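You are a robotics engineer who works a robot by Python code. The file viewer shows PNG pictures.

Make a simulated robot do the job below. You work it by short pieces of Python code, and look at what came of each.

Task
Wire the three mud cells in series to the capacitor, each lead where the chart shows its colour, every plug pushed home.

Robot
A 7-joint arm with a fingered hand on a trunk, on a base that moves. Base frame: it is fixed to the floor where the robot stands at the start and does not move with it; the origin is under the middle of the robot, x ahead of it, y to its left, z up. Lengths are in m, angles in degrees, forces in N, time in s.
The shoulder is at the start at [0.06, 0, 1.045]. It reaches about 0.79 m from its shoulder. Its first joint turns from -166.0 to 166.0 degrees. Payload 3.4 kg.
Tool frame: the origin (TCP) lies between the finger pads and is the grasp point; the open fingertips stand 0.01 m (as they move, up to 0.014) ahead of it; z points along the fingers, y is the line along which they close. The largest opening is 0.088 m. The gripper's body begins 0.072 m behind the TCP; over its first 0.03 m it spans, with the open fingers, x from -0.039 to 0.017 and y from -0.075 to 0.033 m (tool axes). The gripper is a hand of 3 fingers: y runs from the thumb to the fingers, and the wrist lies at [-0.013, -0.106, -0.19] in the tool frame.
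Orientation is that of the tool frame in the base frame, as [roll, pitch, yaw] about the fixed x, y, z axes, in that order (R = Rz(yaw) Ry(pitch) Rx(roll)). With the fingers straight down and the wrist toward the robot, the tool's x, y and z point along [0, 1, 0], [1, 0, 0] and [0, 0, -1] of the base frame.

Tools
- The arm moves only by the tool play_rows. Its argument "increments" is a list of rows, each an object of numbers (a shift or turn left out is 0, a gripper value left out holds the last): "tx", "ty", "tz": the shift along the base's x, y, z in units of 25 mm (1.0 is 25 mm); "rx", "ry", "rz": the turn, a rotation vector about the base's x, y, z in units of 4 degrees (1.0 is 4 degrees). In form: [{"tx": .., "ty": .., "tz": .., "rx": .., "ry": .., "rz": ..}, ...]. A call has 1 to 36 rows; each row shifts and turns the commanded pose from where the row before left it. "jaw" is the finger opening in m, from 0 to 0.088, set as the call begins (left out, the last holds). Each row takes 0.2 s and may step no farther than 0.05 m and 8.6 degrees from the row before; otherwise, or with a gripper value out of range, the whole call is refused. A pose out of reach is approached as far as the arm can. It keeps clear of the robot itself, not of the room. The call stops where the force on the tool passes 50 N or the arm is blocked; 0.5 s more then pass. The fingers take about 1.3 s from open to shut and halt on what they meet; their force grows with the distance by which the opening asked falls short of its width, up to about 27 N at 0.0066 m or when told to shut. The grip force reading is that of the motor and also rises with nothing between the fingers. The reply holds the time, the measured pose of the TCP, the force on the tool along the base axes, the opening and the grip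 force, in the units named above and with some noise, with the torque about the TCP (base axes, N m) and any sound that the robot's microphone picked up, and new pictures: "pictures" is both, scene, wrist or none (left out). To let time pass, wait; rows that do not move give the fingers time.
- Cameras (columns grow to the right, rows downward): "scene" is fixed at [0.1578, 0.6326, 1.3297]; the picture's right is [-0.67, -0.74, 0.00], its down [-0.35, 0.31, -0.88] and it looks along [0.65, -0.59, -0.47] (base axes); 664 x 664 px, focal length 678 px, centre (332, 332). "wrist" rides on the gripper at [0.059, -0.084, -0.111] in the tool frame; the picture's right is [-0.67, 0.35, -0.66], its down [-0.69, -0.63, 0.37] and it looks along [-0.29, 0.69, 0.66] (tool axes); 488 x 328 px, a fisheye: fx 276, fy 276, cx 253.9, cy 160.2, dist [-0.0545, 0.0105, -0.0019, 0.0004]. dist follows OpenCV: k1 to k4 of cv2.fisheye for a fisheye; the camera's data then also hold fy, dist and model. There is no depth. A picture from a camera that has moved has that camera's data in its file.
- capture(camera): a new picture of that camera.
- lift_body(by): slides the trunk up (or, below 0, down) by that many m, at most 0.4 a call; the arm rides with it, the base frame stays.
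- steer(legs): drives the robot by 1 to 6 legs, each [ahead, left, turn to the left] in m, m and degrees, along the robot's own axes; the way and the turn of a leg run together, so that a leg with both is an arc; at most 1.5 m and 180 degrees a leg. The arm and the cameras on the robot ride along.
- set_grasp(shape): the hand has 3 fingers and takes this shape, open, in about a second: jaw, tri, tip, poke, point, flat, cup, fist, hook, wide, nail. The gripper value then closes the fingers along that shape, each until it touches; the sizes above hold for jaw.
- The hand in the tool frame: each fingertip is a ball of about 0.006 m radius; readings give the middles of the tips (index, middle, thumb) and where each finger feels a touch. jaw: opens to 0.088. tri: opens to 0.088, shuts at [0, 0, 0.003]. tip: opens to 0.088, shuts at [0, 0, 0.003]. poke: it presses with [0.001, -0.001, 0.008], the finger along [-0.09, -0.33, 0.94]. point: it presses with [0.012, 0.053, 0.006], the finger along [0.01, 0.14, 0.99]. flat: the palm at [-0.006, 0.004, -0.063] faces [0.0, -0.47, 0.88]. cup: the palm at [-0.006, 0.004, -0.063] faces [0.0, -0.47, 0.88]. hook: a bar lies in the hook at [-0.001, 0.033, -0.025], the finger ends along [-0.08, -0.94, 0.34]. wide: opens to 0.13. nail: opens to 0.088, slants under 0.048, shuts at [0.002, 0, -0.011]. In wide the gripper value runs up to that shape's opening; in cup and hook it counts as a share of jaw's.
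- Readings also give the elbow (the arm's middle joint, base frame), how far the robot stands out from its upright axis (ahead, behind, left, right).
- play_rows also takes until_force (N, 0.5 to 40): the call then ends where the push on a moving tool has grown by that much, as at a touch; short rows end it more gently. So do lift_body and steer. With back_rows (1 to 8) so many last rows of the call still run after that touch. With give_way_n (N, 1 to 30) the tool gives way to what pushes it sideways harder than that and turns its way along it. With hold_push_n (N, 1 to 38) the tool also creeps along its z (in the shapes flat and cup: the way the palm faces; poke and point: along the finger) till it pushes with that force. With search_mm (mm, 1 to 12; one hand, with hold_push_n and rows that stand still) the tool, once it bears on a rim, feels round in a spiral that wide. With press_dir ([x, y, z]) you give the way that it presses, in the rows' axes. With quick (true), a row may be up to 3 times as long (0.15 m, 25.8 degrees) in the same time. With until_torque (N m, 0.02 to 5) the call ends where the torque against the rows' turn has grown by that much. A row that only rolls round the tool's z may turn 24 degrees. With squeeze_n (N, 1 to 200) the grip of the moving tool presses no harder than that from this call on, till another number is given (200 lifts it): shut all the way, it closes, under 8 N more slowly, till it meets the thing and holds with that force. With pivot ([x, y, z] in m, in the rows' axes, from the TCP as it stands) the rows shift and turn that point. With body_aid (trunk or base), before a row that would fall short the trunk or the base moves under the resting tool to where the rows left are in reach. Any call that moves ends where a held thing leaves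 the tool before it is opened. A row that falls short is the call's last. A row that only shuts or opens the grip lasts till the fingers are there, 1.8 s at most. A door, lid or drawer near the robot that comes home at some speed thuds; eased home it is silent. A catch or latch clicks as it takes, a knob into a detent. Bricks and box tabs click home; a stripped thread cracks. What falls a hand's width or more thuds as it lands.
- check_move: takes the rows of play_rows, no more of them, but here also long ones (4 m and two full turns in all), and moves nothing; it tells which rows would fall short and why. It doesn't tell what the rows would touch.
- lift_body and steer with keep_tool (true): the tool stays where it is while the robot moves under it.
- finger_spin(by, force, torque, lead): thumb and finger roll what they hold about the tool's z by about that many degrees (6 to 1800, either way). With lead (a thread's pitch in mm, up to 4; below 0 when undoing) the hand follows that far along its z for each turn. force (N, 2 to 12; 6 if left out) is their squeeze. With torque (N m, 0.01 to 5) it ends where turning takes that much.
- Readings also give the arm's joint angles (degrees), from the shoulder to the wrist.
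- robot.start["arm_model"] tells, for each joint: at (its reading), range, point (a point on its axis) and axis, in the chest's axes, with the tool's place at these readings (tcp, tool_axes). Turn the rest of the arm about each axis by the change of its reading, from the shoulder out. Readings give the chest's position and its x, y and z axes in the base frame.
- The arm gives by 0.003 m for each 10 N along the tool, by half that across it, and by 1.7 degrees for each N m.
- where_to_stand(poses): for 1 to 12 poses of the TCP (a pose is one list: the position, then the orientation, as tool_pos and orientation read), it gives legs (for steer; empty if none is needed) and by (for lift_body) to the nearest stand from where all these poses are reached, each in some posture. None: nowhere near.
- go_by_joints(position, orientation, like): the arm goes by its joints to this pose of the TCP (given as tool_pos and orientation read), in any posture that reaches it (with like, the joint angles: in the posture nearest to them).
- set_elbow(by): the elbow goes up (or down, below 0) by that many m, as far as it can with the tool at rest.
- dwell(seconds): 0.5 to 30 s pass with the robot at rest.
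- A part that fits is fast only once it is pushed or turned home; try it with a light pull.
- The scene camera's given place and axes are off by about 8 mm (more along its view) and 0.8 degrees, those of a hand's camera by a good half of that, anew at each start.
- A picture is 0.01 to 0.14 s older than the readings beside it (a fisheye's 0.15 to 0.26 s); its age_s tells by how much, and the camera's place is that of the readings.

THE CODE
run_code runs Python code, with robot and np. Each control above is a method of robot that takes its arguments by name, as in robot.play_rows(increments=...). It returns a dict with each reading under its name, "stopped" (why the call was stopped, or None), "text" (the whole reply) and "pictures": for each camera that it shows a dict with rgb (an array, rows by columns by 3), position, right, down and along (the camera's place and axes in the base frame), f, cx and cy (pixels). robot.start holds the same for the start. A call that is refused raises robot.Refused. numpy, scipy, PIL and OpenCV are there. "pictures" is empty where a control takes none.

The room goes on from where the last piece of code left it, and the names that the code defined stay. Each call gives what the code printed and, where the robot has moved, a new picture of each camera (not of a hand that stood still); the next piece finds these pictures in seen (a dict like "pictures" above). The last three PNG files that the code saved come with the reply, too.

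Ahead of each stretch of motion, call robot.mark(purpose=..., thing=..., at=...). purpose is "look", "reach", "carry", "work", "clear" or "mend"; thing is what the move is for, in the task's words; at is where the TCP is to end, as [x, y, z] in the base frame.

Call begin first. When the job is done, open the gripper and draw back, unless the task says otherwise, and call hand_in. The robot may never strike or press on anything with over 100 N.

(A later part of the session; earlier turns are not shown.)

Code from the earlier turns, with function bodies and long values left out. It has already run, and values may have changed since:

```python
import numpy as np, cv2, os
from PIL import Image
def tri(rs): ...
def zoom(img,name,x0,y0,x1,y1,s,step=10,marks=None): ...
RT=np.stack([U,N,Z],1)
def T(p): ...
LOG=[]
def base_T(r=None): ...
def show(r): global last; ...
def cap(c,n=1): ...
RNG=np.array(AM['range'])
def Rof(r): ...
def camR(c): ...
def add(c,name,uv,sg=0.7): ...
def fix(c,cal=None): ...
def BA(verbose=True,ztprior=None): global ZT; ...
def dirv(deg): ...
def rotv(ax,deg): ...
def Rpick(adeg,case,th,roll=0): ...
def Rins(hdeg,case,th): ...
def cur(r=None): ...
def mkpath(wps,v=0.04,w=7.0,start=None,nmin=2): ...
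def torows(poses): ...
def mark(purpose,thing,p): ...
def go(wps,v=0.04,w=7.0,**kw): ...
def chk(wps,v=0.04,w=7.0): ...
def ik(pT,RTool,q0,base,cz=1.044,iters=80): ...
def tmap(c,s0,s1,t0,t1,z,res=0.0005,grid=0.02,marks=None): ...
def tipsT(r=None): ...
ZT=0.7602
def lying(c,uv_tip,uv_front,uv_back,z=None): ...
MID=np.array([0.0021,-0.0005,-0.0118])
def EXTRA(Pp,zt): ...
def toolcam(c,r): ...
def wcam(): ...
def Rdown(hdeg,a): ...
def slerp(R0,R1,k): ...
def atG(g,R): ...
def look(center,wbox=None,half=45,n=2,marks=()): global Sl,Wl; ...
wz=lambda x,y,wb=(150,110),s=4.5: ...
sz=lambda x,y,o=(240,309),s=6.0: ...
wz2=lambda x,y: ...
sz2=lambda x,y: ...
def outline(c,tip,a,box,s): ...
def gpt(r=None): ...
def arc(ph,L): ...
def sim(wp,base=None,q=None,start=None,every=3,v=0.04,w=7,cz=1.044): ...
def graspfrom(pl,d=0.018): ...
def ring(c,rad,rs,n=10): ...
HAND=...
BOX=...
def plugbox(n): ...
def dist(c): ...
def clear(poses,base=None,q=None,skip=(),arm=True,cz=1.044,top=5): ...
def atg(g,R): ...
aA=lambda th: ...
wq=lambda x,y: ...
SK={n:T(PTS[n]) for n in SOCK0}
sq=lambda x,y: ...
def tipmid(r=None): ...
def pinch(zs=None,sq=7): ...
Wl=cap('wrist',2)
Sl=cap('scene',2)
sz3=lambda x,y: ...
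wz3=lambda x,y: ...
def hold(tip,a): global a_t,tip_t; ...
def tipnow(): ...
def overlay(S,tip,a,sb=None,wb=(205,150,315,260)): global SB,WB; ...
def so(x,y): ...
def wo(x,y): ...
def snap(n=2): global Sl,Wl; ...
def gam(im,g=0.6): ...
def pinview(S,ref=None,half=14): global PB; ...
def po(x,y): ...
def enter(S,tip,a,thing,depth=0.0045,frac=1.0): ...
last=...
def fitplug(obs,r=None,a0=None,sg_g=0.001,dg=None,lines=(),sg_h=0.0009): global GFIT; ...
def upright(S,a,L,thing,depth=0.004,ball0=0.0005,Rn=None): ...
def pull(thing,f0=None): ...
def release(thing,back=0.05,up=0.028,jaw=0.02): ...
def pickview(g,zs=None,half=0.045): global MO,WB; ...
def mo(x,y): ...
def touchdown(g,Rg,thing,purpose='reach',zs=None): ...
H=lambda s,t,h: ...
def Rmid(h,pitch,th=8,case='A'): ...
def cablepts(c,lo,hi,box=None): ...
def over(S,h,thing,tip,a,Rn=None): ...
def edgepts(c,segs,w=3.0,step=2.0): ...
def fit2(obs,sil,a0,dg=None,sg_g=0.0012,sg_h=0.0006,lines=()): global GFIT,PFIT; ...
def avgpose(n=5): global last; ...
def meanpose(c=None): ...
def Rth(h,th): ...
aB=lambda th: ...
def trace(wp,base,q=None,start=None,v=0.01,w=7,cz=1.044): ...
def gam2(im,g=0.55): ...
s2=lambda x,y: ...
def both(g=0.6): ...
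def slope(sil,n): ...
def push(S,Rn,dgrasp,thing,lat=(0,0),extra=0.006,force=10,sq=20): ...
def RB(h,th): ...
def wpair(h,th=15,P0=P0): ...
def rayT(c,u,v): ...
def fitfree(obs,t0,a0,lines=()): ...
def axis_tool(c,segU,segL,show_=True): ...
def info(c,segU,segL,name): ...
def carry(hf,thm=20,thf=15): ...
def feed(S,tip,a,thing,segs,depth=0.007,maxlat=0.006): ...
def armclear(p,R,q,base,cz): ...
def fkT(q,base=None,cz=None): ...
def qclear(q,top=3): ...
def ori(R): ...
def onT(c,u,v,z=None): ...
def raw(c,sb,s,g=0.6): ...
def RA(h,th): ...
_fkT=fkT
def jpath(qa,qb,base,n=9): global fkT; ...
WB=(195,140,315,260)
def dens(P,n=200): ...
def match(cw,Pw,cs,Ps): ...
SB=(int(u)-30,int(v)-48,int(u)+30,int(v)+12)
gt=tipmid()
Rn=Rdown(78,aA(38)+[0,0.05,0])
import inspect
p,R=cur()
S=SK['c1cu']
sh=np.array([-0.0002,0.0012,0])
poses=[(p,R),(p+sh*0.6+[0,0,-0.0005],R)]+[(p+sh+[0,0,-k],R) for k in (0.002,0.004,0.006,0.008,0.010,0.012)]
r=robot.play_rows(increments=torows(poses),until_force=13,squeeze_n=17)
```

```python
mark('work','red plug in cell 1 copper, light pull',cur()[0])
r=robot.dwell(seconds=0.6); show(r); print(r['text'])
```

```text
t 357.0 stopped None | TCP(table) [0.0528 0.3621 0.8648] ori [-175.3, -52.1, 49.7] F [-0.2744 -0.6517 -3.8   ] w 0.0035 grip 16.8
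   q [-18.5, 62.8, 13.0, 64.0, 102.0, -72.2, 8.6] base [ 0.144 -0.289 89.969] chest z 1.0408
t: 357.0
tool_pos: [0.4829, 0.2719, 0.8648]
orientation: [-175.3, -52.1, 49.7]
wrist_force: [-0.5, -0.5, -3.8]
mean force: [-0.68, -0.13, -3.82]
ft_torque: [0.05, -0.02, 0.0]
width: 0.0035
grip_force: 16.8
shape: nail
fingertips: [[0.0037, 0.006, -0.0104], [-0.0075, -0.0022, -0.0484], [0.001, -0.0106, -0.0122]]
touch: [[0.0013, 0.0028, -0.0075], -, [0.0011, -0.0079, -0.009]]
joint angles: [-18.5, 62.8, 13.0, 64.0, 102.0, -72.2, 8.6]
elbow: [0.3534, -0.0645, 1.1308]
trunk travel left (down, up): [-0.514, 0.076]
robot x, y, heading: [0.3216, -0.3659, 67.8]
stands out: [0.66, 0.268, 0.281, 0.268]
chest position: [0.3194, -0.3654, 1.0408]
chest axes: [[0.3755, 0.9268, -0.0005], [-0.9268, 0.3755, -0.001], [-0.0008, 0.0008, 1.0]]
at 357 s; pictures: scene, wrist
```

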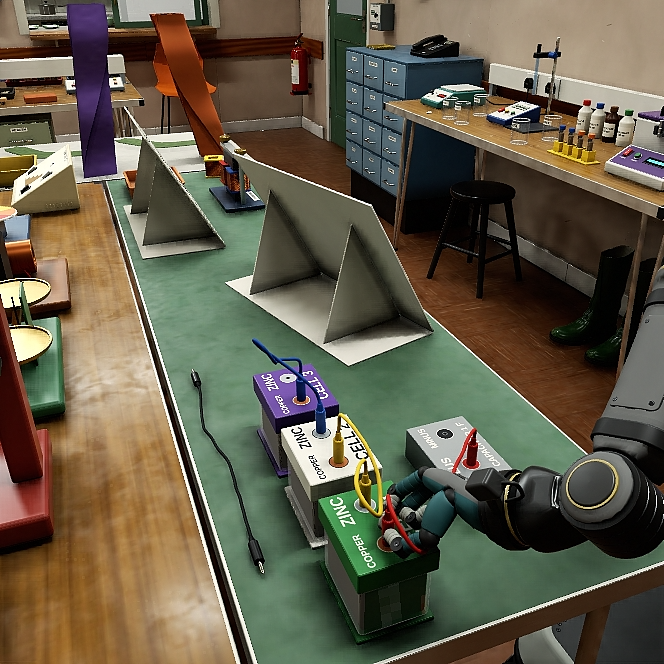

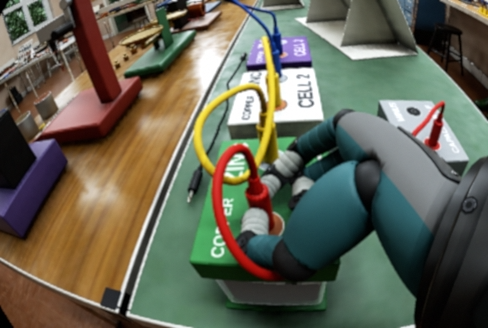

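```python
plugbox('c1cu'); snap(2)
A=zoom(gam2(Sl['rgb'],0.6),None,360,420,510,570,6,10); Bq=zoom(gam2(Wl['rgb'],0.6),None,190,120,390,320,4.5,10)
Image.fromarray(np.hstack([A,Bq])).save('a.png')
print(HAND)
p,R=cur(); print(R.round(2)); print(tipsT())
```

```text
{'cam': [(array([ 0.0635, -0.091 , -0.12  ]), 0.02), (array([ 0.04 , -0.075, -0.122]), 0.008)], 'flange': [(array([ 0.011, -0.049, -0.114]), 0.012), (array([ 0.0064, -0.0377, -0.1225]), 0.012), (array([-0.0056, -0.0307, -0.1277]), 0.012), (array([-0.0204, -0.0307, -0.1277]), 0.012), (array([-0.0324, -0.0377, -0.1225]), 0.012), (array([-0.037, -0.049, -0.114]), 0.012), (array([-0.0324, -0.0603, -0.1055]), 0.012), (array([-0.0204, -0.0673, -0.1003]), 0.012), (array([-0.0056, -0.0673, -0.1003]), 0.012), (array([ 0.0064, -0.0603, -0.1055]), 0.012), (array([ 0.011, -0.061, -0.13 ]), 0.012), (array([ 0.0064, -0.0497, -0.1385]), 0.012), (array([-0.0056, -0.0427, -0.1437]), 0.012), (array([-0.0204, -0.0427, -0.1437]), 0.012), (array([-0.0324, -0.0497, -0.1385]), 0.012), (array([-0.037, -0.061, -0.13 ]), 0.012), (array([-0.0324, -0.0723, -0.1215]), 0.012), (array([-0.0204, -0.0793, -0.1163]), 0.012), (array([-0.0056, -0.0793, -0.1163]), 0.012), (array([ 0.0064, -0.0723, -0.1215]), 0.012), (array([-0.013, -0.079, -0.154]), 0.038)], 'wrist': [(array([-0.013, -0.106, -0.19 ]), 0.05)], 'palm': [(array([-0.011,  0.02 , -0.062]), 0.014), (array([-0.011,  0.   , -0.075]), 0.014), (array([-0.011, -0.02 , -0.09 ]), 0.014), (array([ 0.006,  0.02 , -0.062]), 0.014), (array([ 0.006,  0.   , -0.075]), 0.014), (array([ 0.006, -0.02 , -0.09 ]), 0.014)], 'thumb': [(array([ 0.001, -0.036, -0.012]), 0.008), (array([ 0.002, -0.036, -0.036]), 0.009), (array([ 0.002, -0.028, -0.058]), 0.013)], 'fing': [(array([ 0.005,  0.028, -0.013]), 0.007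), (array([ 0.007,  0.044, -0.03 ]), 0.008), (array([-0.014,  0.038, -0.028]), 0.008), (array([-0.01 ,  0.012, -0.026]), 0.007)]}
[[ 0.19  0.97  0.17]
 [ 0.58 -0.25  0.77]
 [ 0.79 -0.05 -0.61]]
[[0.0576 0.3548 0.8738]
 [0.0411 0.3209 0.8886]
 [0.0407 0.3559 0.8736]]
at 357 s; pictures: a.png
```

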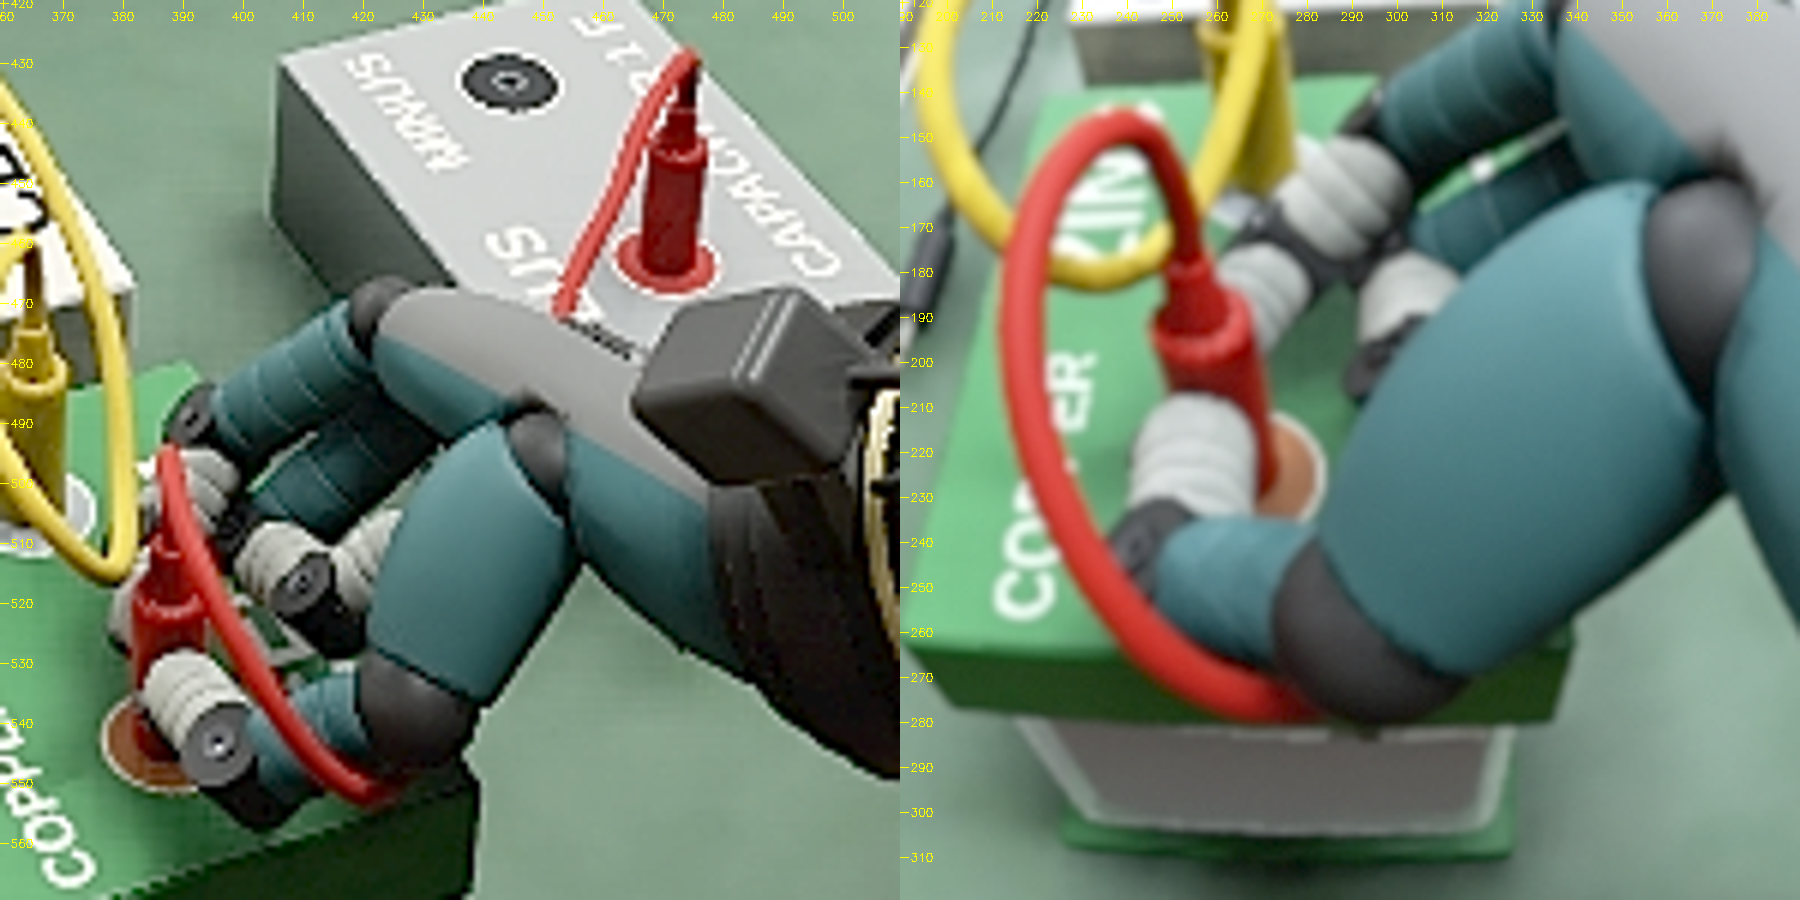

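```python
p,R=cur(); zt=R[:,2]; hb=zt*[1,1,0]; hb/=np.linalg.norm(hb)
d1=-hb*0.030+[0,0,0.014]; d2=-hb*0.060+[0,0,0.040]
poses=[(p,R),(p+[0,0,-0.001],R),(p+[0,0,-0.001],R),(p+[0,0,-0.001],R)]+mkpath([(p+d1,R),(p+d2,R)],0.008,7,start=(p+[0,0,-0.001],R))[1:]
clear(poses[::2],cz=1.041)
mark('clear','red plug in cell 1 copper',p+d2)
r=robot.play_rows(increments=[{'tz':-0.04},{},{}],jaw=0.022,squeeze_n=200); show(r); print(r.get('touch'))
r=go([(p+d1,R),(p+d2,R)],0.008,7,until_force=3); print(r.get('touch'))
```

```text
clear: [(('fing', 'yloop'), -5, 0), (('fing', 'c1'), 4, 1), (('palm', 'yloop'), 8, 0), (('fing', 'p_c1cu'), 8, 0), (('fing', 'p_c1zn'), 11, 0)] ik err 0.0 q [-20.  48.  15.  84. 104. -75.  15.]
t 358.2 stopped None | TCP(table) [0.0531 0.3619 0.8644] ori [-175.3, -52.1, 49.7] F [ 1.1559 -0.7168 -0.6   ] w 0.0244 grip 0.0
   q [-18.4, 62.8, 13.0, 64.1, 102.0, -72.2, 8.6] base [ 0.144 -0.289 89.969] chest z 1.0409
None
t 361.9 stopped None | TCP(table) [0.0396 0.3049 0.9051] ori [-175.2, -52.2, 49.6] F [ 1.293   1.0668 -0.5   ] w 0.0217 grip 0.0
   q [-19.5, 48.2, 15.3, 83.2, 103.8, -75.0, 14.8] base [ 0.144 -0.289 89.969] chest z 1.0408
   rows 12 err mm [ 0.5 -1.4 -0.3] deg 0.12
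None
at 362 s; pictures: scene, wrist
```

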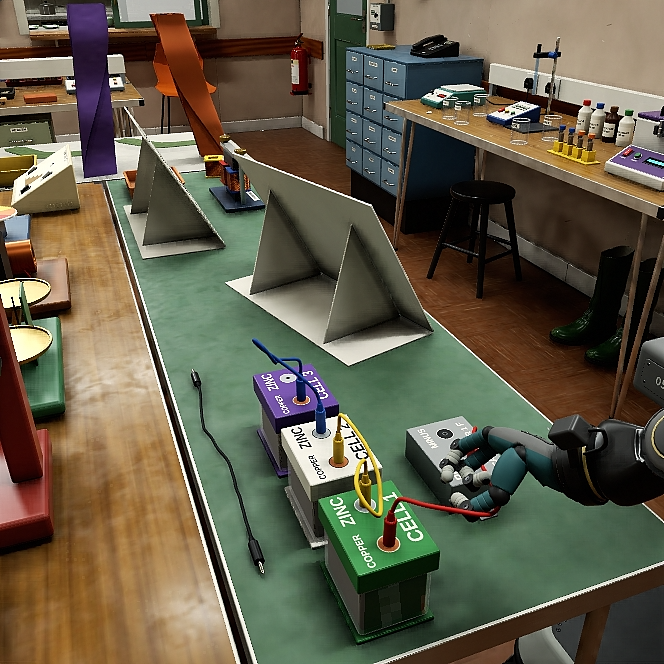

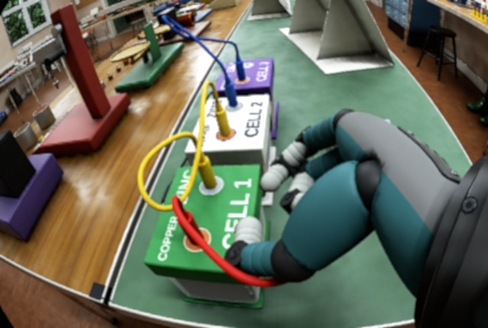

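```python
snap(2)
A=zoom(gam2(Sl['rgb'],0.6),None,370,410,520,560,6,10); Bq=zoom(gam2(Wl['rgb'],0.6),None,150,120,350,320,4.5,10)
Image.fromarray(np.hstack([A,Bq])).save('a.png')
print(last['fingertips'],tipsT())
sc=fix(Sl); wc=fix(Wl)
# epipolar match of the lead
wp=[(174,199),(178,212),(187,227),(200,243),(215,259),(230,272),(245,280),(260,283),(272,284)]
sp=np.array([(398,499),(410,501),(425,505),(440,508),(455,510.5),(470,513),(485,514.5),(495,513),(498,509)],float)
from scipy.interpolate import interp1d
fs=interp1d(np.linspace(0,1,len(sp)),sp,axis=0)
for u,v in wp:
    best=min(((sum(tri([rayT(wc,u,v),rayT(sc,*fs(k))])[1]),k) for k in np.linspace(0,1,200)))
    P,e=tri([rayT(wc,u,v),rayT(sc,*fs(best[1]))]); p,R=cur(); print((u,v),fs(best[1]).round(0),P.round(4),np.round(e,4),'tool',(R.T@(P-p)).round(3))
```

```text
[[0.0029, 0.0173, -0.0098], [-0.0072, -0.0025, -0.0396], [0.0027, -0.0173, -0.011]] [[0.0553 0.2946 0.9125]
 [0.0292 0.2706 0.9237]
 [0.0216 0.3022 0.9148]]
(174, 199) [402. 500.] [0.0412 0.3476 0.9136] [0. 0.] tool [ 0.032 -0.01   0.028]
(178, 212) [417. 503.] [0.0287 0.3396 0.918 ] [0. 0.] tool [ 0.028 -0.02   0.017]
(187, 227) [431. 506.] [0.0185 0.3309 0.9198] [0.0001 0.0001] tool [ 0.023 -0.028  0.008]
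(200, 243) [447. 509.] [0.0088 0.3212 0.9217] [0.0001 0.0001] tool [ 0.017 -0.035 -0.003]
(215, 259) [462. 512.] [0.0001 0.3118 0.9234] [0. 0.] tool [ 0.011 -0.041 -0.012]
(230, 272) [473. 513.] [-0.0057  0.3042  0.9239] [0.0001 0.0001] tool [ 0.006 -0.045 -0.02 ]
(245, 280) [482. 514.] [-0.009   0.2975  0.9237] [0. 0.] tool [ 0.001 -0.046 -0.025]
(260, 283) [489. 514.] [-0.0094  0.2916  0.9223] [0. 0.] tool [-0.004 -0.045 -0.029]
(272, 284) [493. 513.] [-0.0095  0.2868  0.9216] [0. 0.] tool [-0.007 -0.044 -0.032]
at 362 s; pictures: a.png
```

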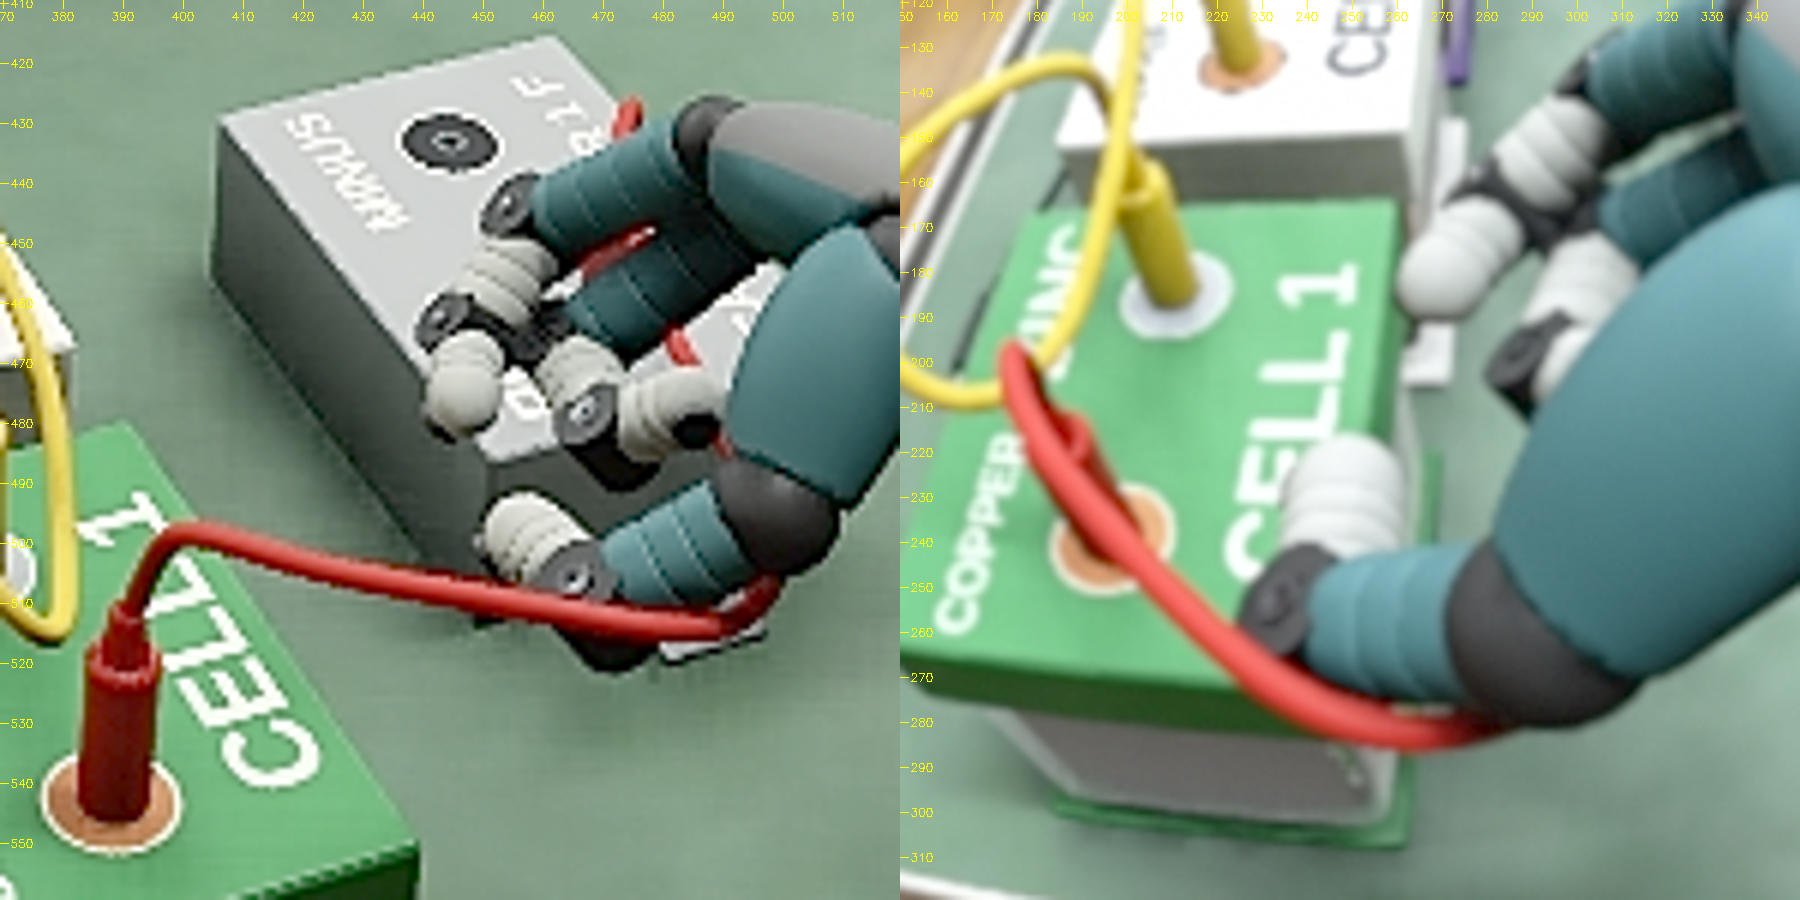

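```python
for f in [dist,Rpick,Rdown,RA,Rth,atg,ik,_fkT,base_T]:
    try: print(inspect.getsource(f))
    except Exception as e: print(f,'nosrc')
print(aA,aB,MID,gt)
Image.fromarray(tmap(Sl,0.1,0.7,0.3,0.5,ZT+0.0057,0.0005,0.05,[(0.585,0.4535),(0.550,0.453),(0.171,0.456)])).save('a.png')
```

```text
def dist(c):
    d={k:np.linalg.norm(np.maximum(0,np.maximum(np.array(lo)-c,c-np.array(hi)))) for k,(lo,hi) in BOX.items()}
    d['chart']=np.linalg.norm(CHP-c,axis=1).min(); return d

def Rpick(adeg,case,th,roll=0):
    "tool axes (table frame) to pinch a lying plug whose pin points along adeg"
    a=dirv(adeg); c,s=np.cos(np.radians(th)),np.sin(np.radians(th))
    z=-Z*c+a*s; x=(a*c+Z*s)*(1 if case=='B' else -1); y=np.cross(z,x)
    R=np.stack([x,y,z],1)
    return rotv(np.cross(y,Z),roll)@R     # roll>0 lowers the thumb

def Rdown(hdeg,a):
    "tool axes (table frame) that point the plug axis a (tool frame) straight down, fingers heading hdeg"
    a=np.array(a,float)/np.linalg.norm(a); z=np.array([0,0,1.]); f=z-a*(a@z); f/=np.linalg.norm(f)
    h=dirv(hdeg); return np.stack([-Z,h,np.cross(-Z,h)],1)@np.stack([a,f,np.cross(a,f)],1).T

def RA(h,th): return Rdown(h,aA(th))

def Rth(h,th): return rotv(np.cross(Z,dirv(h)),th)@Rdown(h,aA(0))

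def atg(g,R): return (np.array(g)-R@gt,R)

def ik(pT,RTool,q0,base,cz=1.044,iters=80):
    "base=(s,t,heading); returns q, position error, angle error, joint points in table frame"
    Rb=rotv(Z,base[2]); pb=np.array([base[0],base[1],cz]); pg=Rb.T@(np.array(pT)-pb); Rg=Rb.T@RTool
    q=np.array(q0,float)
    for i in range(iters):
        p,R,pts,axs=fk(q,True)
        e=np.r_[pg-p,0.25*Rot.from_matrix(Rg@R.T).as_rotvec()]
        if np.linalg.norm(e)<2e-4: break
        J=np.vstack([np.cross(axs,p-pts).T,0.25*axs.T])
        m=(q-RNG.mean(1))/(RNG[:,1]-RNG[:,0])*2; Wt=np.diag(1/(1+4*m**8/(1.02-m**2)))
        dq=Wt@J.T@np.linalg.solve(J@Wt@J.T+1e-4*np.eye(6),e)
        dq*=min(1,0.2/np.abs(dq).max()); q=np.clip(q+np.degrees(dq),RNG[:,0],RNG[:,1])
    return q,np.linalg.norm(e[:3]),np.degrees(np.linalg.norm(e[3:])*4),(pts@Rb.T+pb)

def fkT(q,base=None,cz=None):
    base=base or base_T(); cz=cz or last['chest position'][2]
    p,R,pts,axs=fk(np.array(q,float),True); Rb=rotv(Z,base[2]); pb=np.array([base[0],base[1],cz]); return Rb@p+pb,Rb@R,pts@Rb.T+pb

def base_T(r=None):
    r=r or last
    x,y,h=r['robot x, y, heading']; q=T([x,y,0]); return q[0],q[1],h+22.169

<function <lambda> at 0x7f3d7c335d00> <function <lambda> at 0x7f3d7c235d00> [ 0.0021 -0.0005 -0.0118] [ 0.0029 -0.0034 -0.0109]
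at 362 s; pictures: a.png
```

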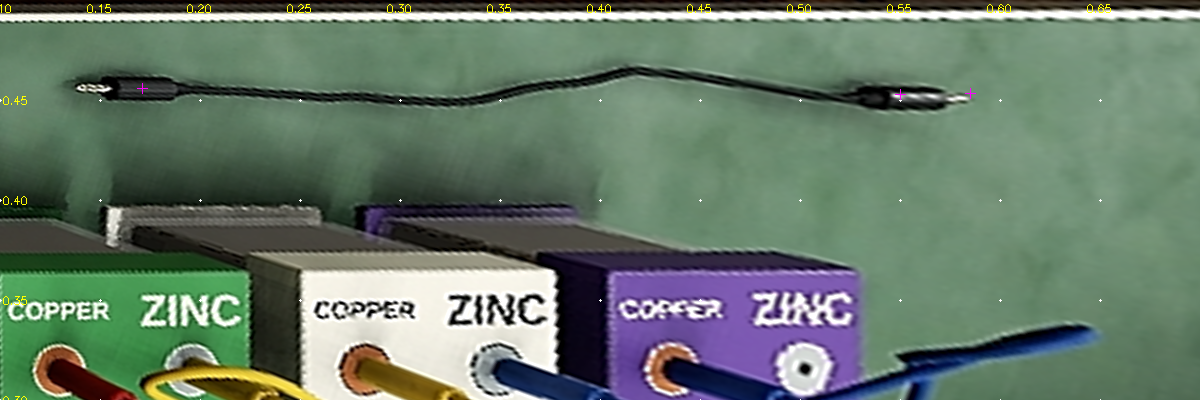

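```python
gt=MID.copy()
gK=np.array([0.550,0.4525,ZT+0.006]); RK=Rpick(0,'A',9,2)
pk,_=atg(gK,RK)
q0=last['joint angles']
p,R=cur()
for base in [(0.144,-0.289,90),(0.25,-0.289,90),(0.25,-0.24,90),(0.3,-0.24,90),(0.3,-0.2,90),(0.35,-0.289,90),(0.35,-0.24,90),(0.35,-0.18,90),(0.4,-0.24,90)]:
    b0=base_T(); db=np.array([base[0]-b0[0],base[1]-b0[1],0])
    mid=np.array([0.51,0.39,0.99])-db
    wp=[(p+[0.005,-0.015,0.05],R),(mid,RK)]
    q=np.array(q0)
    for pp,RR in mkpath(wp,0.02,7): q,e1,e2,pts=ik(pp,RR,q,b0,1.041)
    for pp,RR in mkpath([(pk,RK)],0.02,7,start=(mid+db,RK)): q,e1,e2,pts=ik(pp,RR,q,base,1.041)
    a=armclear(pk,RK,q,base,1.041)
    print(base,round(e1,4),q.round(0),a and (round(a[0][0]*1e3),a[0][1:],a[2].round(2)))
```

```text
(0.144, -0.289, 90) 0.0857 [  47.   94.   62.   29.   94.  -21. -172.] None
(0.25, -0.289, 90) 0.0493 [  40.   94.   64.   30.   95.  -26. -172.] None
(0.25, -0.24, 90) 0.0244 [  48.   91.   63.   40.   95.  -28. -172.] None
(0.3, -0.24, 90) 0.013 [  45.   90.   63.   42.   96.  -30. -172.] None
(0.3, -0.2, 90) 0.0045 [  54.   89.   66.   55.   90.  -32. -172.] None
(0.35, -0.289, 90) 0.0244 [  32.   94.   65.   29.   96.  -31. -172.] None
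(0.35, -0.24, 90) 0.0041 [  42.   92.   68.   44.   90.  -35. -172.] None
(0.35, -0.18, 90) 0.0002 [  43.   69.   33.   70.  114.  -14. -162.] (-8, ('forearm', 'chart'), array([0.51, 0.08, 1.11]))
(0.4, -0.24, 90) 0.0001 [  35.   82.   47.   50.  106.  -28. -164.] (-34, ('forearm', 'chart'), array([0.53, 0.05, 1.05]))
at 362 s; pictures: none, as the robot has not moved
```

```python
for W_,S_,l in LOG[-45:]:
    print(l['t'],T(l['tool_pos']).round(3),np.round(l['joint angles']),np.round(base_T(l),3),l['chest position'][2],l['width'],(RT.T@Rof(l))[:,2].round(2),(RT.T@Rof(l))[:,0].round(2))
print(RNG)
```

```text
212.5 [0.072 0.367 0.876] [ 28.  46.  24.  95.  -1. -12.  39.] [ 0.043 -0.294 89.669] 1.0425 0.0058 [-0.53  0.46 -0.71] [-0.53  0.47  0.71]
215.6 [0.079 0.356 0.852] [-24.  63. -36.  60.  -4.  44.  48.] [ 0.043 -0.294 89.669] 1.0425 0.0031 [ 0.17 -0.13 -0.98] [-0.77  0.6  -0.21]
215.6 [0.079 0.356 0.852] [-24.  63. -36.  60.  -4.  44.  48.] [ 0.043 -0.294 89.669] 1.0425 0.0031 [ 0.17 -0.13 -0.98] [-0.77  0.6  -0.21]
224.8 [0.078 0.356 0.851] [-24.  63. -36.  60.  -4.  44.  48.] [ 0.043 -0.294 89.669] 1.0426 0.0061 [ 0.17 -0.13 -0.98] [-0.77  0.61 -0.21]
230.4 [0.098 0.367 0.884] [ 63.  85.  61.  96. -40. -32.  45.] [ 0.043 -0.294 89.669] 1.0425 0.0046 [-0.7   0.7  -0.14] [-0.1   0.1   0.99]
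236.1 [0.101 0.367 0.874] [ 63.  87.  60.  95. -42. -32.  46.] [ 0.043 -0.294 89.669] 1.0425 0.0045 [-0.7   0.7  -0.14] [-0.1   0.1   0.99]
238.9 [0.101 0.362 0.862] [ 42.  54.  38.  97.   1. -20.  26.] [ 0.043 -0.294 89.669] 1.0424 0.0042 [-0.54  0.55 -0.64] [-0.48  0.43  0.76]
241.0 [0.099 0.362 0.857] [ 42.  55.  38.  97.   1. -21.  26.] [ 0.043 -0.294 89.669] 1.0424 0.0049 [-0.53  0.55 -0.64] [-0.48  0.43  0.76]
242.2 [0.099 0.362 0.857] [ 42.  54.  37.  97.   1. -20.  26.] [ 0.043 -0.294 89.669] 1.0425 0.0041 [-0.54  0.54 -0.65] [-0.47  0.44  0.76]
249.2 [-0.054  0.3    0.861] [-39.  42. -25.  95. -53.  17.  48.] [ 0.043 -0.294 89.669] 1.0439 0.0352 [ 0.48  0.13 -0.87] [-0.84 -0.22 -0.5 ]
254.3 [-0.06   0.388  0.683] [-51.  86. -45.  63. -76.  31.  66.] [ 0.043 -0.294 89.669] 0.9232 0.0407 [ 0.84  0.48 -0.25] [-0.22 -0.13 -0.97]
255.8 [-0.018  0.406  0.692] [-49.  86. -52.  67. -83.  20.  80.] [ 0.043 -0.294 89.669] 0.9232 0.0293 [ 0.81  0.49 -0.34] [-0.31 -0.13 -0.94]
257.5 [-0.017  0.407  0.69 ] [-49.  86. -52.  67. -83.  20.  81.] [ 0.043 -0.294 89.669] 0.9232 0.0039 [ 0.81  0.48 -0.34] [-0.31 -0.13 -0.94]
260.2 [-0.007  0.415  0.692] [-46.  86. -53.  65. -83.  19.  80.] [ 0.043 -0.294 89.669] 0.9232 0.0253 [ 0.81  0.48 -0.34] [-0.31 -0.14 -0.94]
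264.6 [-0.06   0.386  0.694] [-53.  83. -48.  69. -78.  25.  73.] [ 0.043 -0.294 89.669] 0.9232 0.0831 [ 0.81  0.48 -0.34] [-0.31 -0.14 -0.94]
264.6 [-0.06   0.386  0.694] [-53.  83. -48.  69. -78.  25.  73.] [ 0.043 -0.294 89.669] 0.9232 0.0831 [ 0.81  0.48 -0.34] [-0.31 -0.14 -0.94]
267.0 [-0.01   0.415  0.692] [-46.  87. -52.  64. -82.  20.  78.] [ 0.043 -0.294 89.669] 0.9231 0.0225 [ 0.81  0.48 -0.33] [-0.31 -0.13 -0.94]
270.8 [-0.011  0.415  0.692] [-46.  87. -52.  64. -82.  20.  78.] [ 0.043 -0.294 89.669] 0.9232 0.0083 [ 0.81  0.48 -0.33] [-0.31 -0.13 -0.94]
275.4 [0.183 0.358 0.9  ] [-29.  52. -67. 101. -38. -63. -13.] [ 0.043 -0.294 89.669] 0.9242 0.007 [ 0.45  0.86 -0.26] [-0.12 -0.23 -0.97]
277.6 [0.18  0.36  0.886] [-28.  54. -65. 101. -36. -64. -15.] [ 0.043 -0.294 89.669] 0.9242 0.007 [ 0.45  0.85 -0.26] [-0.12 -0.23 -0.97]
279.6 [0.182 0.36  0.869] [-27.  55. -62. 102. -32. -64. -15.] [ 0.043 -0.294 89.669] 0.9258 0.0052 [ 0.46  0.85 -0.27] [-0.19 -0.21 -0.96]
280.9 [0.182 0.362 0.872] [-27.  54. -62. 102. -33. -64. -15.] [ 0.043 -0.294 89.669] 0.9247 0.0053 [ 0.46  0.85 -0.28] [-0.19 -0.21 -0.96]
286.9 [0.102 0.248 1.017] [-63.  36. -83. 135. -33. -62. -26.] [ 0.043 -0.294 89.669] 1.0409 0.0214 [ 0.46  0.85 -0.27] [-0.19 -0.21 -0.96]
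292.1 [0.59  0.397 0.799] [-11.  98. -88.  80. -45. -73. 113.] [ 0.349 -0.182 90.269] 1.0425 0.0214 [-0.08  0.04 -1.  ] [-0.99  0.12  0.09]
296.0 [0.631 0.395 0.756] [ -1. 101. -85.  68. -43. -69. 110.] [ 0.349 -0.182 90.269] 1.0427 0.0215 [-0.08  0.04 -1.  ] [-0.99  0.12  0.09]
300.8 [0.61  0.395 0.779] [ -6.  98. -85.  75. -45. -71. 111.] [ 0.349 -0.182 90.269] 1.0427 0.0072 [-0.08  0.04 -1.  ] [-0.99  0.12  0.09]
314.6 [0.094 0.121 0.816] [-49. 100. -88. 118. -42. -78.  94.] [-0.025 -0.387 89.669] 1.0376 0.0068 [ 0.17  0.07 -0.98] [-0.97 -0.15 -0.18]
318.4 [0.182 0.201 0.853] [-27. 103. -74. 105.   9. -90.  -6.] [-0.025 -0.387 89.669] 1.0394 0.0069 [ 0.46  0.87 -0.17] [-0.08 -0.15 -0.99]
320.4 [0.181 0.199 0.838] [-26. 104. -72. 104.  10. -90.  -8.] [-0.025 -0.387 89.669] 1.0393 0.0071 [ 0.46  0.87 -0.17] [-0.08 -0.15 -0.98]
320.4 [0.181 0.199 0.838] [-26. 104. -72. 104.  10. -90.  -8.] [-0.025 -0.387 89.669] 1.0393 0.0071 [ 0.46  0.87 -0.17] [-0.08 -0.15 -0.98]
322.6 [0.181 0.2   0.836] [-25. 101. -70. 103.   8. -90. -11.] [-0.025 -0.387 89.669] 1.041 0.0071 [ 0.46  0.87 -0.17] [-0.08 -0.15 -0.99]
324.5 [0.178 0.196 0.818] [-25.  99. -72. 103.  -4. -88.  -1.] [-0.025 -0.387 89.669] 1.0411 0.0064 [ 0.44  0.81 -0.38] [-0.17 -0.34 -0.93]
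325.8 [0.179 0.197 0.819] [-25.  99. -73. 104.  -5. -88.  -1.] [-0.025 -0.387 89.669] 1.0406 0.0064 [ 0.44  0.82 -0.38] [-0.17 -0.34 -0.93]
332.6 [0.396 0.194 0.92 ] [-30.  64. -87. 110. -79. -55. 104.] [ 0.144 -0.289 89.969] 1.0401 0.0229 [ 0.15 -0.01 -0.99] [-0.94  0.31 -0.14]
334.6 [0.454 0.197 0.795] [ 19.  46. -24. 100. -76. -19.  68.] [ 0.144 -0.289 89.969] 1.0406 0.0229 [ 0.14 -0.01 -0.99] [-0.94  0.31 -0.14]
337.9 [0.458 0.221 0.756] [ 17.  55. -24.  92. -64. -16.  62.] [ 0.144 -0.289 89.969] 1.0405 0.0217 [ 0.18 -0.02 -0.98] [-0.92  0.34 -0.17]
341.9 [0.448 0.222 0.78 ] [ 17.  50. -22.  95. -70. -13.  66.] [ 0.144 -0.289 89.969] 1.0406 0.0069 [ 0.18 -0.02 -0.98] [-0.92  0.34 -0.17]
348.1 [0.046 0.328 0.895] [-29.  64.   3.  74.  91. -83.  41.] [ 0.144 -0.289 89.969] 1.0409 0.0061 [ 0.3   0.93 -0.19] [0.06 0.18 0.98]
349.7 [0.052 0.364 0.892] [-27.  65.   2.  72.  86. -75.  46.] [ 0.144 -0.289 89.969] 1.0409 0.0061 [ 0.19  0.97 -0.14] [0.13 0.12 0.99]
351.9 [0.054 0.365 0.88 ] [-27.  67.   2.  71.  85. -75.  47.] [ 0.144 -0.289 89.969] 1.0408 0.0053 [ 0.19  0.97 -0.14] [0.13 0.12 0.99]
354.6 [0.053 0.363 0.867] [-18.  62.  13.  65. 102. -72.   8.] [ 0.144 -0.289 89.969] 1.0407 0.0042 [ 0.16  0.77 -0.62] [0.19 0.59 0.79]
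354.6 [0.053 0.363 0.867] [-18.  62.  13.  65. 102. -72.   8.] [ 0.144 -0.289 89.969] 1.0407 0.0042 [ 0.16  0.77 -0.62] [0.19 0.59 0.79]
356.4 [0.053 0.362 0.864] [-18.  63.  13.  64. 102. -72.   8.] [ 0.144 -0.289 89.969] 1.0406 0.0041 [ 0.17  0.77 -0.61] [0.19 0.58 0.79]
357.0 [0.053 0.362 0.865] [-18.  63.  13.  64. 102. -72.   9.] [ 0.144 -0.289 89.969] 1.0408 0.0035 [ 0.17  0.77 -0.61] [0.19 0.58 0.79]
361.9 [0.04  0.305 0.905] [-20.  48.  15.  83. 104. -75.  15.] [ 0.144 -0.289 89.969] 1.0408 0.0217 [ 0.17  0.77 -0.61] [0.19 0.58 0.79]
[[-164.  164.]
 [ -84.  118.]
 [-147.  147.]
 [   2.  147.]
 [-164.  164.]
 [-115.  115.]
 [-172.  172.]]
at 362 s; pictures: none, as the robot has not moved
```

```python
rng=np.random.default_rng(1)
def sols(p,R,base,cz=1.041,n=60,seed=None):
    out=[]
    for i in range(n):
        q0=rng.uniform(RNG[:,0]*0.8,RNG[:,1]*0.8) if seed is None else np.clip(np.array(seed)+rng.normal(0,25,7),RNG[:,0]+3,RNG[:,1]-3)
        a=armclear(p,R,q0,base,cz)
        if a is None: continue
        q=a[1]; 
        if any(abs(q-o[1]).max()<15 for o in out): continue
        out.append((a[0],q,a[2],(np.minimum(q-RNG[:,0],RNG[:,1]-q)).min()))
    return out
for base in [(0.35,-0.18,90),(0.30,-0.22,90),(0.35,-0.25,90),(0.30,-0.28,90)]:
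    print(base)
    for a in sorted(sols(pk,RK,base),key=lambda a:-a[0][0])[:7]: print('  ',round(a[0][0]*1e3),a[0][1:],a[1].round(0),a[2].round(2),round(a[3]))
```

```text
(0.35, -0.18, 90)
   41 ('palm', 'table') [-12.  83. -62.  70. -67. -42.  99.] [0.33 0.14 1.06] 35
   41 ('palm', 'table') [ -5.  74. -46.  70. -79. -32.  95.] [0.35 0.14 1.09] 44
   41 ('palm', 'table') [-17. 109. -96.  70. -41. -60. 117.] [0.31 0.13 0.96] 9
   41 ('palm', 'table') [ -15.  118. -108.   70.  148.   65.  -57.] [0.32 0.12 0.93] 0
   41 ('palm', 'table') [ -0.  70. -37.  70.  94.  27. -87.] [0.37 0.13 1.11] 48
   41 ('palm', 'table') [-11.  81. -58.  70. 110.  40. -82.] [0.33 0.14 1.07] 37
   39 ('forearm', 'chart') [  14.   64.  -13.   70. -110.  -15.   98.] [0.42 0.12 1.13] 54
(0.3, -0.22, 90)
   41 ('palm', 'table') [  6.  93. -69.  38. -76. -43. 119.] [0.36 0.1  1.01] 25
   41 ('palm', 'table') [  4. 100. -87.  38. 121.  48. -58.] [0.35 0.09 0.99] 18
   41 ('palm', 'table') [ 10.  87. -49.  38.  85.  37. -62.] [0.37 0.09 1.03] 31
   41 ('palm', 'table') [  4. 102. -94.  38. -53. -50. 124.] [0.35 0.09 0.99] 16
   41 ('palm', 'table') [   8.  112. -122.   38.  -31.  -56.  131.] [0.36 0.08 0.96] 6
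   39 ('forearm', 'chart') [  15.   82.  -29.   38. -118.  -31.  121.] [0.39 0.09 1.05] 36
   26 ('forearm', 'chart') [  20.   80.  -14.   38. -138.  -27.  127.] [0.4  0.08 1.05] 26
(0.35, -0.25, 90)
   41 ('palm', 'table') [  4. 102. -97.  28. 121.  46. -43.] [0.4  0.06 0.99] 16
   41 ('palm', 'table') [  5.  97. -78.  27. 103.  42. -45.] [0.4  0.06 1.  ] 21
   38 ('forearm', 'chart') [  6.  93. -61.  28. -94. -38. 134.] [0.41 0.07 1.01] 25
   25 ('forearm', 'chart') [ 10.  88. -37.  27.  60.  33. -43.] [0.42 0.06 1.02] 25
   24 ('forearm', 'chart') [  11.   88.  -36.   27. -123.  -33.  137.] [0.42 0.06 1.02] 25
   13 ('forearm', 'chart') [ 18. 100. -96.   2. 105.  41. -28.] [0.46 0.04 1.  ] 0
   13 ('forearm', 'chart') [ 18. 100. -61.   2.  70.  40. -28.] [0.46 0.04 0.98] 0
(0.3, -0.28, 90)
at 362 s; pictures: none, as the robot has not moved
```

```python
BOX['rloop']=(np.array([0.05,0.17,0.80]),np.array([0.182,0.35,0.90]))
SM=SK['minus']; SZ=SK['c3zn']
def tr(wp,base,q,start,cz=1.041,v=0.015):
    Q=[];w=0
    for pp,RR in mkpath(wp,v,5,start):
        q,e1,e2,pts=ik(pp,RR,q,base,cz); Q.append(q); w=max(w,e1)
    Q=np.array(Q); return q,w,np.minimum(Q-RNG[:,0],RNG[:,1]-Q).min(),abs(np.diff(Q,axis=0)).max(),abs(np.diff(Q,axis=0)).sum()
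def trb(p,R,b0,b1,q): return q
b0=(0.35,-0.18,90)
for qs in ([0,70,-37,70,94,27,-87],[-5,74,-46,70,-79,-32,95]):
    q=ik(pk,RK,qs,b0,1.041)[0]
    top=atg([0.53,0.44,1.10],RK)
    q1,w,m,st,tot=tr([top],b0,q,(pk,RK)); print('lift',q1.round(0),round(w,4),round(m),round(st))
    for b1 in [(0.30,-0.42,90),(0.25,-0.42,90),(0.30,-0.48,90)]:
        p1=top[0]+[b1[0]-b0[0],b1[1]-b0[1],0]
        for h in (95,110,125):
            Rh=RA(h,10)
            wp=[atg([0.38,0.15,1.08],slerp(RK,Rh,0.4)),atg([0.25,0.18,1.0],Rh),atg(SM+[0,0,0.045],Rh),atg(SM+[0,0,0.018],RA(h,38))]
            q2,w,m,st,tot=tr(wp,b1,q1,(p1,RK)); a=armclear(*wp[-1],q2,b1,1.041)
            print('  ',b1,h,q2.round(0),'err',round(w,4),'margin',round(m),'step',round(st),'tot',round(tot),a and (round(a[0][0]*1e3),a[0][1:],a[2].round(2)))
```

```text
lift [-12.  45. -64.  59.  60.  61. -46.] 0.0001 48 2
   (0.3, -0.42, 90) 95 [-66.  76. -57.  97. 155. -14.  -4.] err 0.0001 margin 8 step 29 tot 835 (24, ('palm', 'cap'), array([ 0.08, -0.23,  1.09]))
   (0.3, -0.42, 90) 110 [-70.  82. -64. 105. 161.   9. -12.] err 0.0123 margin 0 step 21 tot 841 (24, ('palm', 'cap'), array([ 0.07, -0.24,  1.06]))
   (0.3, -0.42, 90) 125 [-75. 117. -83. 110. 154.  41.  22.] err 0.0224 margin 0 step 46 tot 743 (26, ('palm', 'cap'), array([ 0.09, -0.27,  0.92]))
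   (0.25, -0.42, 90) 95 [-63.  78. -60. 101. 159.  -5.  -8.] err 0.0002 margin 4 step 18 tot 805 (24, ('palm', 'cap'), array([ 0.03, -0.22,  1.08]))
   (0.25, -0.42, 90) 110 [-67.  90. -70. 108. 152.  20.   2.] err 0.0222 margin 0 step 18 tot 786 (24, ('palm', 'cap'), array([ 0.02, -0.23,  1.03]))
   (0.25, -0.42, 90) 125 [  56.   80.   55.  112.  164.   51. -172.] err 0.0191 margin 0 step 135 tot 1118 None
   (0.3, -0.48, 90) 95 [-52.  77. -52.  78. 153. -21. -10.] err 0.0001 margin 10 step 18 tot 704 (24, ('palm', 'cap'), array([ 0.11, -0.24,  1.08]))
   (0.3, -0.48, 90) 110 [-57.  81. -60.  89. 162.   3. -20.] err 0.0108 margin 0 step 15 tot 746 (24, ('palm', 'cap'), array([ 0.1 , -0.25,  1.07]))
   (0.3, -0.48, 90) 125 [-62. 116. -91.  93. 148.  38.  28.] err 0.0289 margin 0 step 48 tot 687 (26, ('palm', 'cap'), array([ 0.11, -0.28,  0.93]))
lift [ -14.   49.  -74.   59. -111.  -65.  132.] 0.0001 40 2
   (0.3, -0.42, 90) 95 [-74.  93. -72.  97.  49.  18. 117.] err 0.0001 margin 0 step 13 tot 716 (24, ('palm', 'cap'), array([ 0.06, -0.26,  1.02]))
   (0.3, -0.42, 90) 110 [-66.  75. -58. 106.  19.  -9. 123.] err 0.0001 margin 23 step 12 tot 618 (24, ('palm', 'cap'), array([ 0.08, -0.23,  1.09]))
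   (0.3, -0.42, 90) 125 [-54.  65. -49. 110.   4. -29. 115.] err 0.0002 margin 24 step 10 tot 545 (26, ('palm', 'cap'), array([ 0.12, -0.19,  1.13]))
   (0.25, -0.42, 90) 95 [-67.  85. -66. 101.  46.   7. 111.] err 0.0001 margin 2 step 12 tot 708 (24, ('palm', 'cap'), array([ 0.02, -0.23,  1.05]))
   (0.25, -0.42, 90) 110 [-55.  68. -53. 108.  20. -18. 112.] err 0.0001 margin 23 step 11 tot 560 (24, ('palm', 'cap'), array([ 0.06, -0.19,  1.12]))
   (0.25, -0.42, 90) 125 [-43.  61. -45. 111.  -1. -35. 111.] err 0.0001 margin 24 step 9 tot 493 (26, ('palm', 'cap'), array([ 0.11, -0.17,  1.15]))
   (0.3, -0.48, 90) 95 [-58.  87. -66.  78.  14.  20. 142.] err 0.0001 margin 0 step 10 tot 657 (24, ('palm', 'cap'), array([ 0.09, -0.26,  1.04]))
   (0.3, -0.48, 90) 110 [-56.  79. -59.  89.   9.  -2. 132.] err 0.0001 margin 15 step 10 tot 568 (24, ('palm', 'cap'), array([ 0.1 , -0.25,  1.07]))
   (0.3, -0.48, 90) 125 [-46.  71. -50.  93.  -3. -21. 122.] err 0.0001 margin 30 step 10 tot 466 (26, ('palm', 'cap'), array([ 0.14, -0.23,  1.11]))
at 362 s; pictures: none, as the robot has not moved
```

```python
p,R=cur(); bn=base_T(); b0=(0.345,-0.185,90); db=np.array([b0[0]-bn[0],b0[1]-bn[1],0])
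pl=p+[0.02,-0.02,0.075]
qa=ik(pl,R,last['joint angles'],bn,1.041)[0]; print(qa.round(0))
qk=ik(pk,RK,[-5,74,-46,70,-79,-32,95],b0,1.041)[0]; print(qk.round(0))
for tgt in ([0.52,0.40,0.93],[0.52,0.38,0.98]):
    qb=tr([(np.array(tgt),RK)],b0,qk,(pk,RK))[0]; print(tgt,qb.round(0),np.array(tgt)-db)
    jpath(qa,qb,bn)
```

```text
[-16.  34.  17.  92. 107. -76.  10.]
[ -4.  75. -46.  68. -81. -33.  97.]
[0.52, 0.4, 0.93] [-23.  48. -63.  92. -99. -41. 106.] [0.3191 0.2956 0.93  ]
0.0 [0.06  0.285 0.98 ] [(('fing', 'yloop2'), 69), (('thumb', 'yloop'), 73), (('fing', 'rloop'), 76)]
0.12 [0.105 0.351 1.044] [(('fing', 'yloop2'), 86), (('thumb', 'yloop2'), 95), (('palm', 'yloop2'), 98)]
0.25 [0.113 0.393 1.099] [(('flange', 'yloop2'), 105), (('wrist', 'rloop'), 109), (('flange', 'yloop'), 119)]
0.38 [0.098 0.416 1.122] [(('wrist', 'rloop'), 98), (('flange', 'yloop2'), 100), (('wrist', 'yloop2'), 107)]
0.5 [0.083 0.424 1.104] [(('flange', 'yloop2'), 91), (('wrist', 'rloop'), 97), (('wrist', 'yloop2'), 98)]
0.62 [0.09  0.417 1.054] [(('flange', 'yloop2'), 79), (('flange', 'bloop'), 80), (('thumb', 'yloop2'), 83)]
0.75 [0.134 0.394 0.992] [(('thumb', 'yloop2'), 23), (('thumb', 'yloop'), 47), (('flange', 'bloop'), 55)]
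0.88 [0.215 0.353 0.943] [(('fing', 'bloop'), -8), (('palm', 'bloop'), 2), (('fing', 'yloop2'), 26)]
1.0 [0.319 0.296 0.93 ] [(('fing', 'bloop'), 4), (('palm', 'bloop'), 23), (('fing', 'p_c3cu'), 46)]
[0.52, 0.38, 0.98] [ -29.   42.  -70.   94. -106.  -46.  110.] [0.3191 0.2756 0.98  ]
0.0 [0.06  0.285 0.98 ] [(('fing', 'yloop2'), 69), (('thumb', 'yloop'), 73), (('fing', 'rloop'), 76)]
0.12 [0.106 0.351 1.055] [(('fing', 'yloop2'), 96), (('thumb', 'yloop2'), 104), (('palm', 'yloop2'), 106)]
0.25 [0.112 0.39  1.12 ] [(('wrist', 'rloop'), 117), (('flange', 'yloop2'), 118), (('flange', 'yloop'), 133)]
0.38 [0.092 0.409 1.151] [(('wrist', 'rloop'), 113), (('flange', 'yloop2'), 119), (('wrist', 'yloop2'), 119)]
0.5 [0.073 0.413 1.139] [(('wrist', 'yloop2'), 117), (('flange', 'yloop2'), 117), (('wrist', 'rloop'), 119)]
0.62 [0.08  0.405 1.092] [(('flange', 'bloop'), 109), (('flange', 'yloop2'), 113), (('thumb', 'yloop2'), 116)]
0.75 [0.126 0.381 1.033] [(('thumb', 'yloop2'), 62), (('thumb', 'yloop'), 84), (('flange', 'bloop'), 88)]
0.88 [0.211 0.338 0.988] [(('fing', 'bloop'), 19), (('thumb', 'bloop'), 43), (('palm', 'bloop'), 48)]
1.0 [0.319 0.276 0.98 ] [(('fing', 'bloop'), 29), (('palm', 'bloop'), 62), (('fing', 'p_c3cu'), 99)]
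at 362 s; pictures: none, as the robot has not moved
```

```python
mark('clear','red lead',pl)
r=go([(p+[0.012,-0.006,0.03],R),(pl,R)],0.02,7,until_force=3); print(r.get('touch'))
snap(1)
Image.fromarray(zoom(gam2(Sl['rgb'],0.7),None,340,370,580,610,4,20)).save('a.png')
```

```text
t 365.5 stopped None | TCP(table) [0.0599 0.285  0.9803] ori [-175.3, -52.0, 49.7] F [ 0.1852  0.0755 -0.4   ] w 0.0218 grip 0.0
   q [-16.2, 34.1, 17.1, 91.7, 107.1, -75.9, 8.9] base [ 0.144 -0.289 89.969] chest z 1.0409
   rows 7 err mm [-0.3 -0.2 -0.2] deg 0.21
None
at 366 s; pictures: scene, wrist, a.png
```

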